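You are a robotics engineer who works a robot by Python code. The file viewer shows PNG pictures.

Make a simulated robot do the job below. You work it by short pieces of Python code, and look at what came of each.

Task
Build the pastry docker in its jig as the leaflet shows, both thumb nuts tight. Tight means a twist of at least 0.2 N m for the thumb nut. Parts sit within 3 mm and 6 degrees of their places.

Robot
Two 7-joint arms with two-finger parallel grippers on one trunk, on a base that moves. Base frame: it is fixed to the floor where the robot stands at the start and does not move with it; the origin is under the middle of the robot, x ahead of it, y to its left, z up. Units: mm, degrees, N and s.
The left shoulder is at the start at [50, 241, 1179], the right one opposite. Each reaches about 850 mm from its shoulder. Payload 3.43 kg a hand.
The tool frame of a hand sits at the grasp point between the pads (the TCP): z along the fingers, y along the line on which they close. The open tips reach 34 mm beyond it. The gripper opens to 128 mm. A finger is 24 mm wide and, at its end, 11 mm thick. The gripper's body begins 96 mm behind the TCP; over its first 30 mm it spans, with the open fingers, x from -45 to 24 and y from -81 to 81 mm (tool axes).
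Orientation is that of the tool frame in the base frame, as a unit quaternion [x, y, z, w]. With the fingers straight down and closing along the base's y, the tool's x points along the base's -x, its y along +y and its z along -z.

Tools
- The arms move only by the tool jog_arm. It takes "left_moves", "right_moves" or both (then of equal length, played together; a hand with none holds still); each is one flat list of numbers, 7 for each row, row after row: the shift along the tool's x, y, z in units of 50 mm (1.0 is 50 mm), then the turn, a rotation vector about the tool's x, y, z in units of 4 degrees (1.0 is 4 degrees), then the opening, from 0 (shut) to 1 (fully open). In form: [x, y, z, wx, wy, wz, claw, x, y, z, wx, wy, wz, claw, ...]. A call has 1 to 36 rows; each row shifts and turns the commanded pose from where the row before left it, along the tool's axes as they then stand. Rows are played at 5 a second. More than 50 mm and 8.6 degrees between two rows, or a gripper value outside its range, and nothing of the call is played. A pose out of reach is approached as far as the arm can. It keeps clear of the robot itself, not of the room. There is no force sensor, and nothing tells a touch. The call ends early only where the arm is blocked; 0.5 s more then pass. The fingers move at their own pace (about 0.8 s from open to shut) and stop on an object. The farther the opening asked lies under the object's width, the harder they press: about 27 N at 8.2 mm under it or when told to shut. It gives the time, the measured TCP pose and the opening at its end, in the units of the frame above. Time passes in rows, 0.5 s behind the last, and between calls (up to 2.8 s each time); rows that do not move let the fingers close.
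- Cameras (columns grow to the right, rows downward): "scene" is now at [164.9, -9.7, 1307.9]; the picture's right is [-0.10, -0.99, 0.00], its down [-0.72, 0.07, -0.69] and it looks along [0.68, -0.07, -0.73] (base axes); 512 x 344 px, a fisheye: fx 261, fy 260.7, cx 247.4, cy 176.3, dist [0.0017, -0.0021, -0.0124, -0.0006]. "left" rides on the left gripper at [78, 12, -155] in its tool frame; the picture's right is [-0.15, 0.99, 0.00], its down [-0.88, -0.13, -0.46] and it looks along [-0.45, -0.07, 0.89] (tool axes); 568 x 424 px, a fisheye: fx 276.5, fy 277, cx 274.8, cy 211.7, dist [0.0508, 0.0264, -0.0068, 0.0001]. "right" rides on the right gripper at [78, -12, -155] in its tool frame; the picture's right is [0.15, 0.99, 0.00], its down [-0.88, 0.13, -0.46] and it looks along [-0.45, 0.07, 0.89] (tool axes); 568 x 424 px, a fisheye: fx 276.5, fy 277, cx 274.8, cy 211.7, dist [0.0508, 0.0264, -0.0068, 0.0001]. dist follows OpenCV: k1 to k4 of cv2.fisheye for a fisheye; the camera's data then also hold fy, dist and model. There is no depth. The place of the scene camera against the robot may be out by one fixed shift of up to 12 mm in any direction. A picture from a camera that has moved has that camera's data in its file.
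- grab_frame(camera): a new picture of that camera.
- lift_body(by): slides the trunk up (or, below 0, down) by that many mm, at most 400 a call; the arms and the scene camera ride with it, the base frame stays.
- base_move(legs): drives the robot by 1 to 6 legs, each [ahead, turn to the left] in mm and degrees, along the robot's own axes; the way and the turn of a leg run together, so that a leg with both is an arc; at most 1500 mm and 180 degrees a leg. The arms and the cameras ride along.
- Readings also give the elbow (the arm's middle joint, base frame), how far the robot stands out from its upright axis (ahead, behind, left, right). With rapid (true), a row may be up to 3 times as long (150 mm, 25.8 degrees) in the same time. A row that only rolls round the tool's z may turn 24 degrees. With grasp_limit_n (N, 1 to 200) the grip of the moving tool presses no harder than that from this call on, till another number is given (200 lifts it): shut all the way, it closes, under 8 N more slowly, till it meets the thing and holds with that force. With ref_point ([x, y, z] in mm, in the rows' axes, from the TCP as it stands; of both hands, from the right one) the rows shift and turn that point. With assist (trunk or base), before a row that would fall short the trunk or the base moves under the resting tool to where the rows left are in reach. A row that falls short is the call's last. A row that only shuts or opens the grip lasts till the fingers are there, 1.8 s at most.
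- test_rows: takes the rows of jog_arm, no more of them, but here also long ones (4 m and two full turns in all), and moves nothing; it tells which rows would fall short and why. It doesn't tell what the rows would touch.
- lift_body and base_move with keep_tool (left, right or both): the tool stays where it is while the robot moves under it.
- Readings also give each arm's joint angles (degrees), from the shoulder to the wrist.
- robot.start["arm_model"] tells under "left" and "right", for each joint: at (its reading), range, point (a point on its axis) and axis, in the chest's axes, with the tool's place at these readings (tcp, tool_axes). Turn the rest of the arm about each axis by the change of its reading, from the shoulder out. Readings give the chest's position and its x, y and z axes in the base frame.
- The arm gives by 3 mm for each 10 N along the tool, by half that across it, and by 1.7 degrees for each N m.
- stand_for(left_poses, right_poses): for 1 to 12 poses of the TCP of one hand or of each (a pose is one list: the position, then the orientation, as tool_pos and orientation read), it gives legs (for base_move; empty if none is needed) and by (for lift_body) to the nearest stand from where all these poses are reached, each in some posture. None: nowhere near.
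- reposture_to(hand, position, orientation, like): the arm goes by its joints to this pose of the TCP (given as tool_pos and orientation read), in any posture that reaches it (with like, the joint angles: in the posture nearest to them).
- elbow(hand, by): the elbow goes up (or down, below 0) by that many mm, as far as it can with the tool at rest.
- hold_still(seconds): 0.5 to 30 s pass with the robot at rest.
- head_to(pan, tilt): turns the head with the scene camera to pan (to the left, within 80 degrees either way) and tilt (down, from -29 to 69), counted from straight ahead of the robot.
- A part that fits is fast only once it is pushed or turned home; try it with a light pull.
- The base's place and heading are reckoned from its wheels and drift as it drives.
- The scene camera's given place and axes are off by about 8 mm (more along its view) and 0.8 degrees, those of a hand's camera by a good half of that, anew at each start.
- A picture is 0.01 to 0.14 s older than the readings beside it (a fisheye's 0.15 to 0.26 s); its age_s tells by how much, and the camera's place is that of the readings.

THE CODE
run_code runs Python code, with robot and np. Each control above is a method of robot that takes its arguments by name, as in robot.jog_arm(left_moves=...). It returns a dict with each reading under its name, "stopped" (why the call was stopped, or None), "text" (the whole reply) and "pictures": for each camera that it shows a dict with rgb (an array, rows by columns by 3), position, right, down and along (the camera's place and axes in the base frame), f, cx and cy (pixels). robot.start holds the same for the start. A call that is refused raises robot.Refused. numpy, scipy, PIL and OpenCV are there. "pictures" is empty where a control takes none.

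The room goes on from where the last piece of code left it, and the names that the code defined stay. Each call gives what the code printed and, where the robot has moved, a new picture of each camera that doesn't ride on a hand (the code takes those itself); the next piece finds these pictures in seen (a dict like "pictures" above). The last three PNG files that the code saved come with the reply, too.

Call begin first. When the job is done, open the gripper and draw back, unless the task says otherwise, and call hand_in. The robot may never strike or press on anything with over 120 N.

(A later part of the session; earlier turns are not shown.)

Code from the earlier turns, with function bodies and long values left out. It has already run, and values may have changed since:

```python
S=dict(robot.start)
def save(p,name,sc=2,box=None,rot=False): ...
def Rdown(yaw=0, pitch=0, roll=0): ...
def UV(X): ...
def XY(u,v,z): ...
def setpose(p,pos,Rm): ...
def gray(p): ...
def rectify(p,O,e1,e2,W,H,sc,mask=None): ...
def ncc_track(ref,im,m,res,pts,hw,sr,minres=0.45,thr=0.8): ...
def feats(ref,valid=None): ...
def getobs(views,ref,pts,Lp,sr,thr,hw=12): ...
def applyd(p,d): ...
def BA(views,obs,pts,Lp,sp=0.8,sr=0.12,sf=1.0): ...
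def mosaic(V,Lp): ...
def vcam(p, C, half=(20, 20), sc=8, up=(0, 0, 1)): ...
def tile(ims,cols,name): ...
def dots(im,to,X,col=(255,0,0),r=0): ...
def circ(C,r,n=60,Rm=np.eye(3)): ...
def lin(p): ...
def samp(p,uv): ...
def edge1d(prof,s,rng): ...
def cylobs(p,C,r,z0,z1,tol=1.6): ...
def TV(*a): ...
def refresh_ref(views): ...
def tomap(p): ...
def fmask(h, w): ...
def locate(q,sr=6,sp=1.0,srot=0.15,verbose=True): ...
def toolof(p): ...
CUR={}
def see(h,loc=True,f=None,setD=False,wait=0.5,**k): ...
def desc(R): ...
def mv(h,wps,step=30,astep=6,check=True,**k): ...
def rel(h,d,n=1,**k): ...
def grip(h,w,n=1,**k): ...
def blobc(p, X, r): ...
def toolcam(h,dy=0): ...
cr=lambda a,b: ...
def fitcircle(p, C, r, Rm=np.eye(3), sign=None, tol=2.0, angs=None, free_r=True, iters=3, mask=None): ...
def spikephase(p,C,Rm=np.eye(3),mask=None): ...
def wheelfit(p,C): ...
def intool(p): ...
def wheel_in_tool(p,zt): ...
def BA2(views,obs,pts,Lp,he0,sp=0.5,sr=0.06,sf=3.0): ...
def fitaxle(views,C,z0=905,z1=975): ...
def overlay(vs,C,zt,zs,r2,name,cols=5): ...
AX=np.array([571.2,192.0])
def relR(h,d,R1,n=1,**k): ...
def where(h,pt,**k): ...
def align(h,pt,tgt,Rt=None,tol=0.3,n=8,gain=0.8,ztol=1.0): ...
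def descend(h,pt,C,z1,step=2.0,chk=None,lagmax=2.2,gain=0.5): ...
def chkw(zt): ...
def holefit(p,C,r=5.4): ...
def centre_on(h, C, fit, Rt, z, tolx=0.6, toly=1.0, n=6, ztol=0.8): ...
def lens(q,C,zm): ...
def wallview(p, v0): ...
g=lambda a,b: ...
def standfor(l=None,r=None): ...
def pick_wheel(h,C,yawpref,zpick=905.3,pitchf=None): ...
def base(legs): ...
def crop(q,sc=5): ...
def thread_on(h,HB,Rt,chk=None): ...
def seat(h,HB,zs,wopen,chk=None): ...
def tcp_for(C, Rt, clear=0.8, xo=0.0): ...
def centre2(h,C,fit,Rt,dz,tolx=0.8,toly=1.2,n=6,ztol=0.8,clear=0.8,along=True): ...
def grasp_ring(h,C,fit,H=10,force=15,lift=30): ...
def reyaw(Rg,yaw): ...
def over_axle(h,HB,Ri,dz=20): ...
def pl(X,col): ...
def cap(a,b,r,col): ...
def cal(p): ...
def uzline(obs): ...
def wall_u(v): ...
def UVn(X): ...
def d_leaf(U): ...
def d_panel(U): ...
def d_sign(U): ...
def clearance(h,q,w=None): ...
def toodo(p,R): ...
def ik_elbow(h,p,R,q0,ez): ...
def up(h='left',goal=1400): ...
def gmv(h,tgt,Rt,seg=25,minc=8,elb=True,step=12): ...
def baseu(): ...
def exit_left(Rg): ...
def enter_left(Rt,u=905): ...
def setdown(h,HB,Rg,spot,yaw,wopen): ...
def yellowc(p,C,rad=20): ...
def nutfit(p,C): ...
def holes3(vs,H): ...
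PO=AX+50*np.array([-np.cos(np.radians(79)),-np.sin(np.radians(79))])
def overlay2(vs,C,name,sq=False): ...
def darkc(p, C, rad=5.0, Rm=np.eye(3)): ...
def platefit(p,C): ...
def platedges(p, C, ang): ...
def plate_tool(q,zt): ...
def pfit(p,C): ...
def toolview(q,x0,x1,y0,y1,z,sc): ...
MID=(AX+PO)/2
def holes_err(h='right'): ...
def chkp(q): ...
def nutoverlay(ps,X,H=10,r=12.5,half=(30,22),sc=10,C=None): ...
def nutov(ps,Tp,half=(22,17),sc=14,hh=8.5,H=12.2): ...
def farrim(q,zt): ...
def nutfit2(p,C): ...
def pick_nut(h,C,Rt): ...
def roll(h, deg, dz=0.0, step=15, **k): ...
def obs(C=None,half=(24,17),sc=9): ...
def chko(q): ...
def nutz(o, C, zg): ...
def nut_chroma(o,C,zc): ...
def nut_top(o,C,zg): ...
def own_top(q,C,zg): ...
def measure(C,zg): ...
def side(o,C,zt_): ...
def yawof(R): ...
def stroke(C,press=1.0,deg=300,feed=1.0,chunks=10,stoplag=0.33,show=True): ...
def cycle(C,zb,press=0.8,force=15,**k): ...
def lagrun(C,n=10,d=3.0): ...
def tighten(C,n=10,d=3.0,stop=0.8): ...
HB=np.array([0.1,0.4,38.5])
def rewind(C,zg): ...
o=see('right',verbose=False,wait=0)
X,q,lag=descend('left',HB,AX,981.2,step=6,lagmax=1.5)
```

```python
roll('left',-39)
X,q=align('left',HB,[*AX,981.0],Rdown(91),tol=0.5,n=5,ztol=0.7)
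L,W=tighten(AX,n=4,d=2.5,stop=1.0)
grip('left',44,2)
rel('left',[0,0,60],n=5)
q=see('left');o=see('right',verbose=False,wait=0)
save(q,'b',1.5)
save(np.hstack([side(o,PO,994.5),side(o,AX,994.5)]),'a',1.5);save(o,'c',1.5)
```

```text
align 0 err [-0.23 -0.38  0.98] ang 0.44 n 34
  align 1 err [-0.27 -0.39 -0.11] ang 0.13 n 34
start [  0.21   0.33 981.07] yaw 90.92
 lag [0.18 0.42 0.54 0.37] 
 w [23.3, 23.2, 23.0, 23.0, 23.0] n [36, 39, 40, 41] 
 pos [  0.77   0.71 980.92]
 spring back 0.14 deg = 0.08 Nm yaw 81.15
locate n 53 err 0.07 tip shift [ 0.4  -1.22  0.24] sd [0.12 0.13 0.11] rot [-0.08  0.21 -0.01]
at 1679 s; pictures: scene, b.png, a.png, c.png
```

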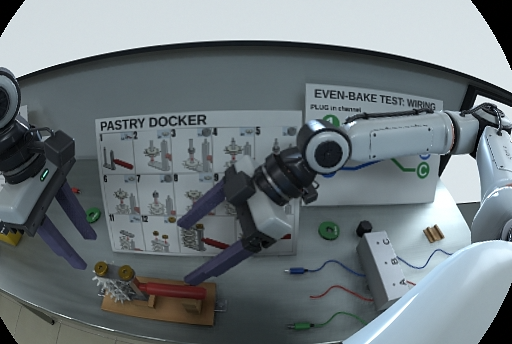

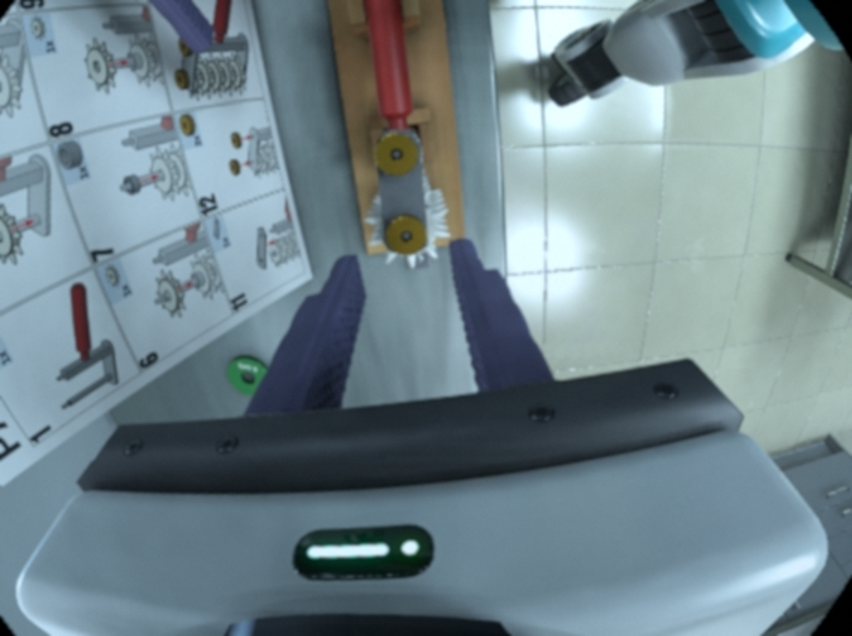

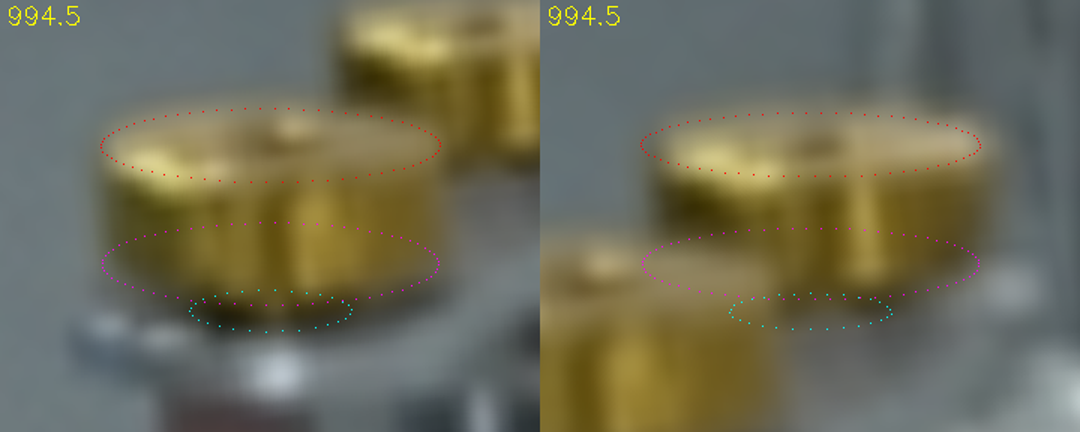

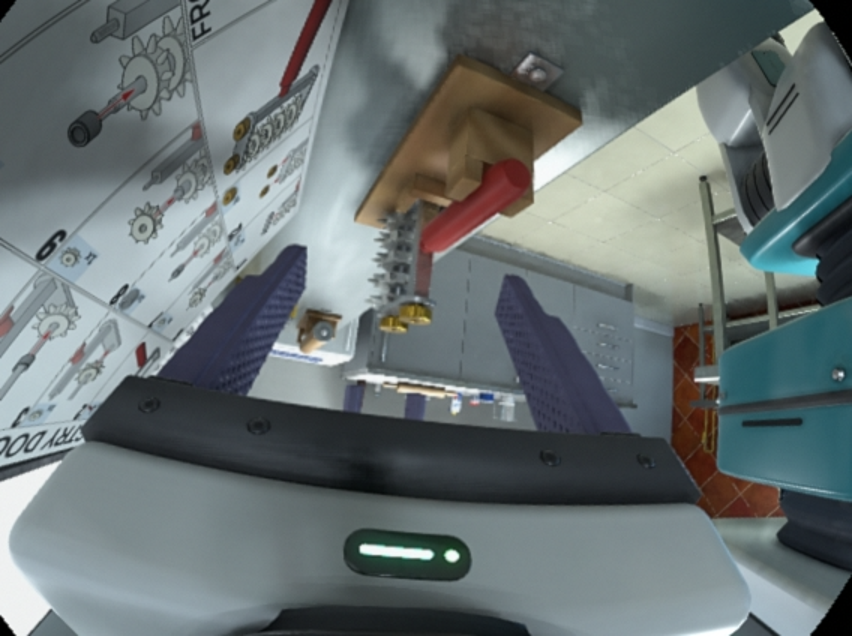

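```python
im,to,_=vcam(q,[*AX,960],(55,55),7)
im2,to2,_=vcam(o,[*MID[:2],940] if len(MID)>=2 else [*AX,940],(60,75),5)
save(im,'a',1);save(im2,'b',1)
print(CUR['left'][0],desc(CUR['left'][1]),CUR['right'][0],desc(CUR['right'][1]))
```

```text
[ 571.32  192.68 1080.31] yaw 81.23 z [0.0043, -0.0034] [ 588.85   10.17 1019.88] yaw 94.95 z [-0.0615, 0.7637]
at 1679 s; pictures: a.png, b.png
```

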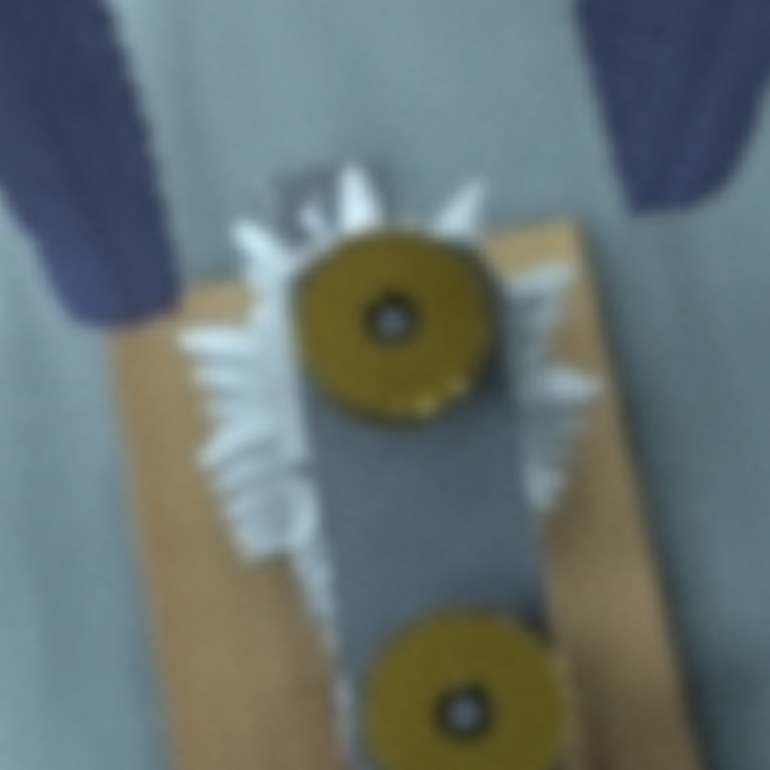

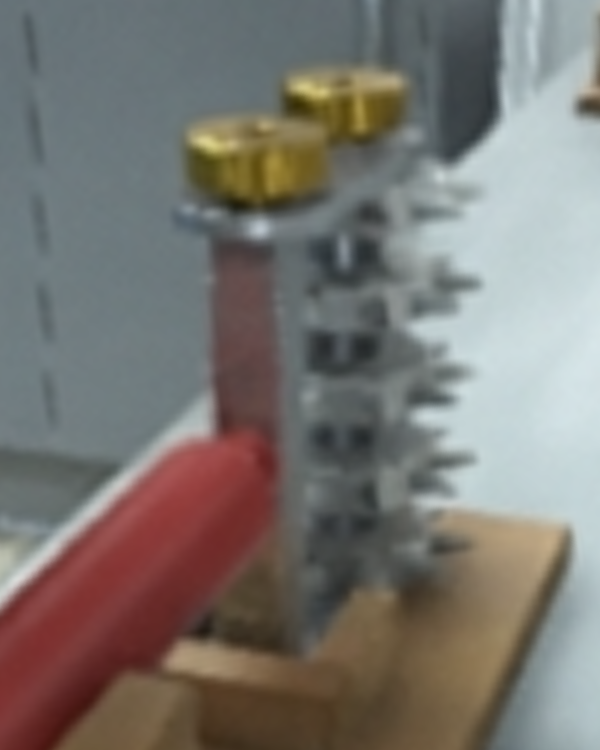

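```python
r=mv('left',[(CUR['left'][0]+[0,0,20],None),(XY(490,380,1100),Rdown(40)),(XY(470,480,1100),Rdown(0))]);print(r['stopped'],S['left_joint angles'])
grip('left',128,2)
Rr=CUR['right'][1]
r=mv('right',[(CUR['right'][0]+[0,0,50],None),(XY(600,30,1090),Rr),(XY(610,-60,1100),Rr)]);print(r['stopped'],S['right_joint angles'])
grip('right',128,2)
q=see('left',verbose=False,loc=False);o=see('right',verbose=False,loc=False)
save(q,'a',1.5);save(o,'b',1.5)
print(CUR['left'][0],CUR['right'][0],S['left_grip_width'],S['right_grip_width'])
```

```text
None [104.4, 44.1, -92.0, 89.0, 100.7, -98.2, 20.6]
None [93.7, 109.3, -87.5, 129.9, 133.1, -64.0, -57.2]
[ 540.44  400.06 1097.61] [ 593.28 -155.62 1099.63] 127.9 127.9
at 1688 s; pictures: scene, a.png, b.png
```

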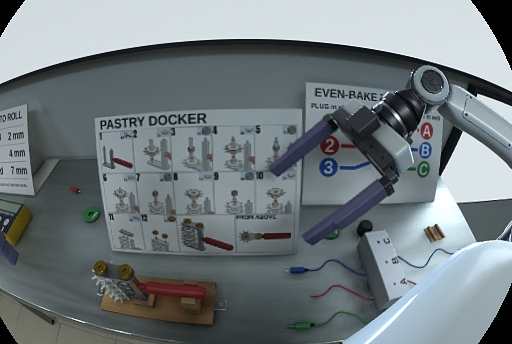

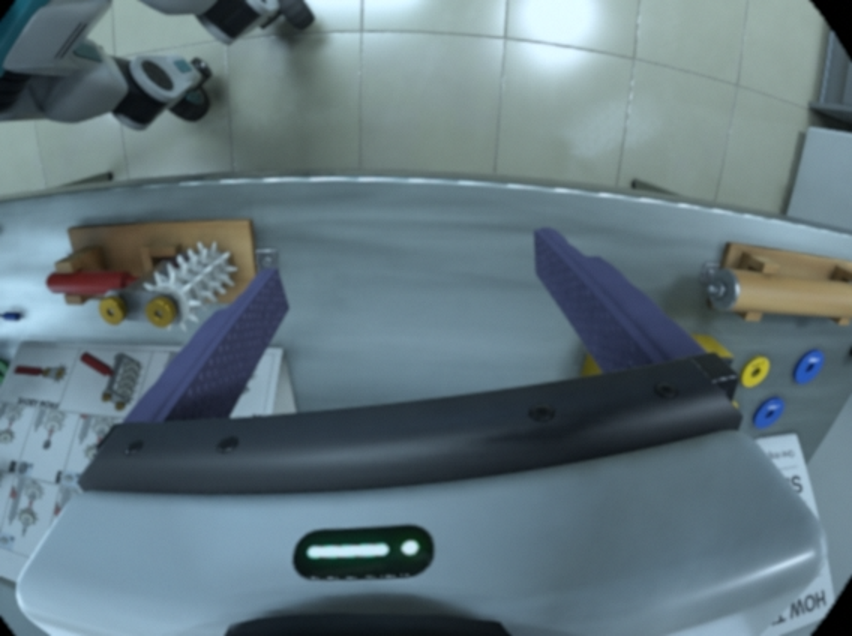

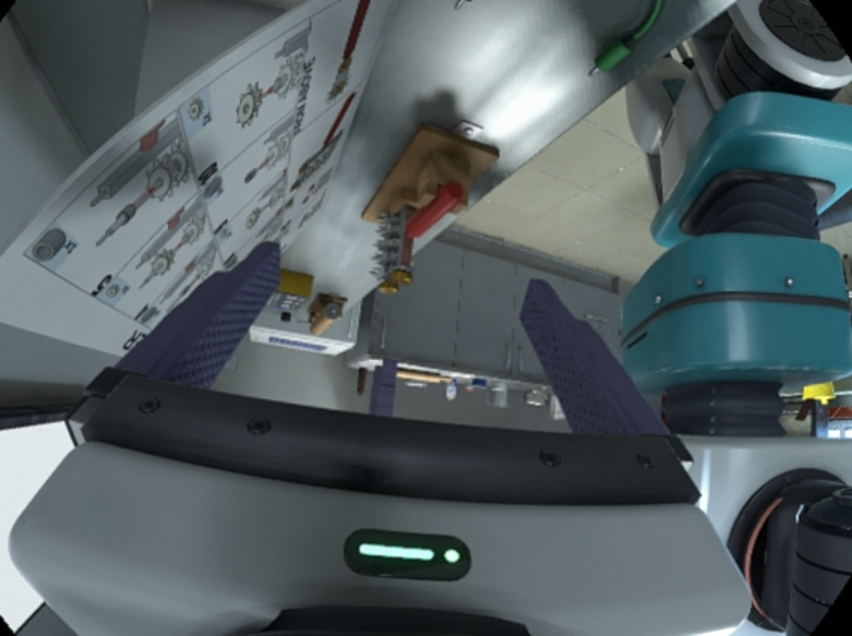

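```python
robot.hold_still(seconds=3)
s=robot.grab_frame(camera='scene')['pictures']['scene']
save(s,'a',6,box=(80,200,305,335))
q=see('left',verbose=False,loc=False)
save(q,'b',6,box=(20,135,200,235),rot=True)
```

```text
at 1691 s; pictures: scene, a.png, b.png
```

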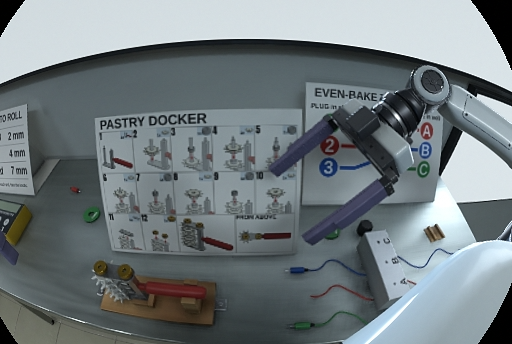

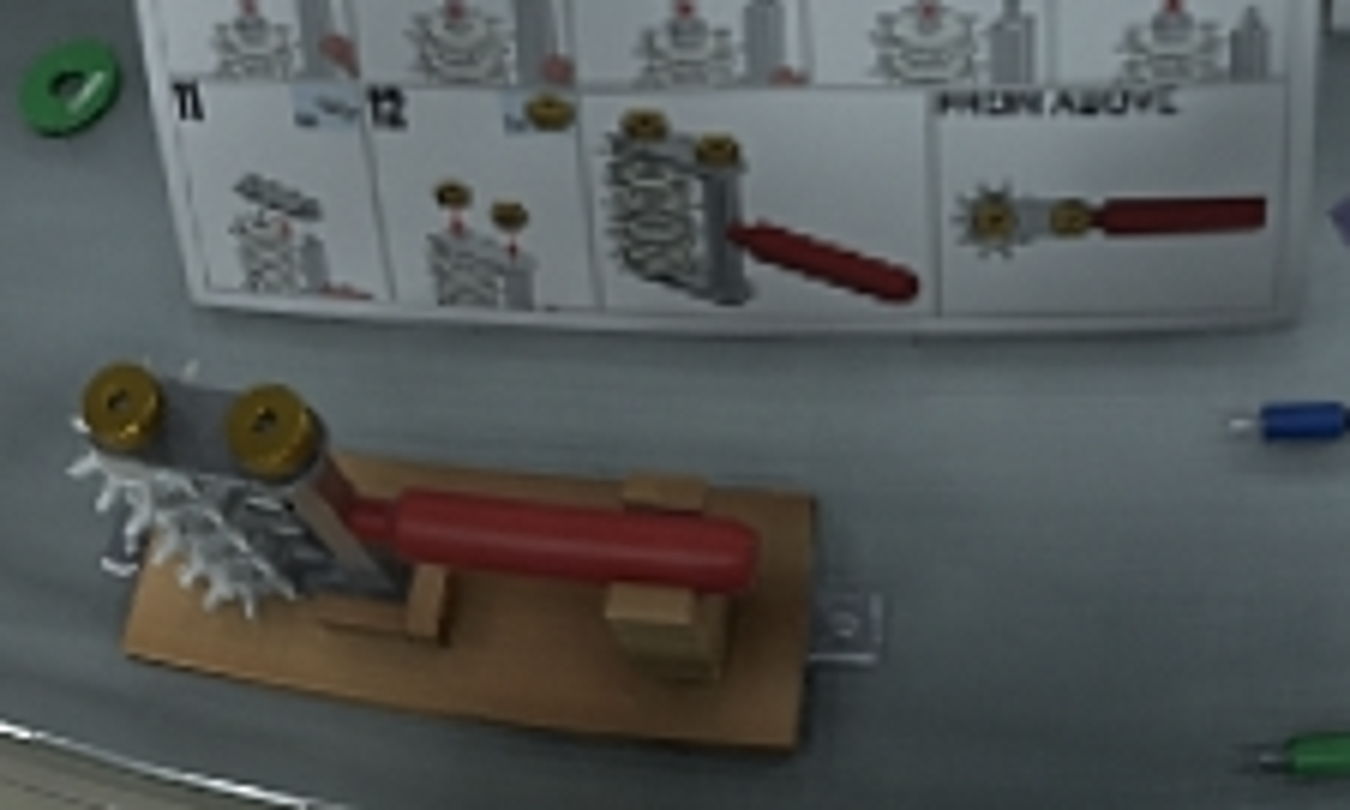

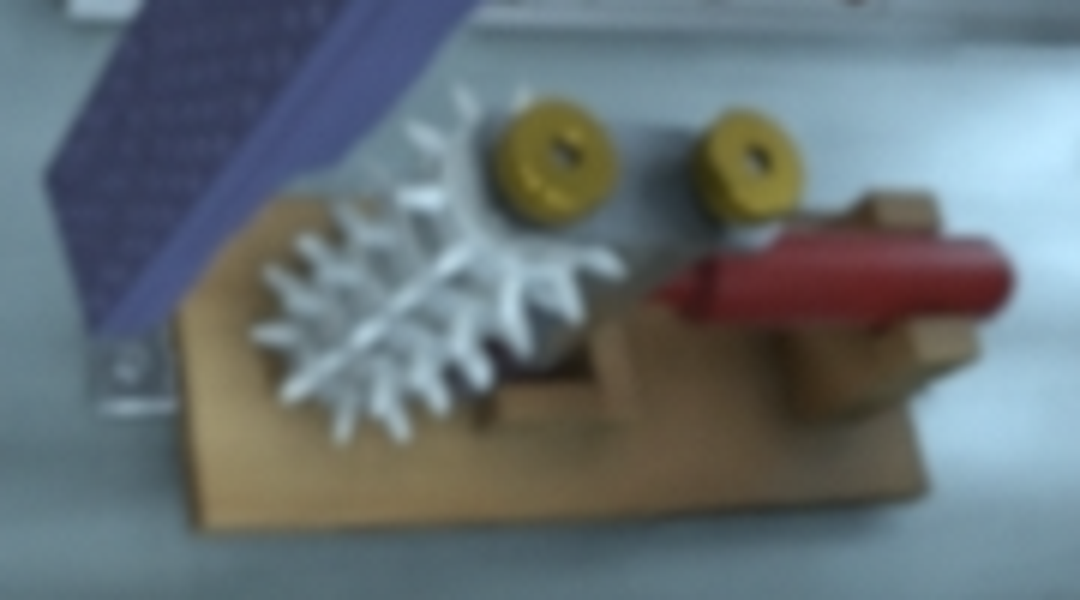

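Request:
hand_in()

```text
Handed in.
```

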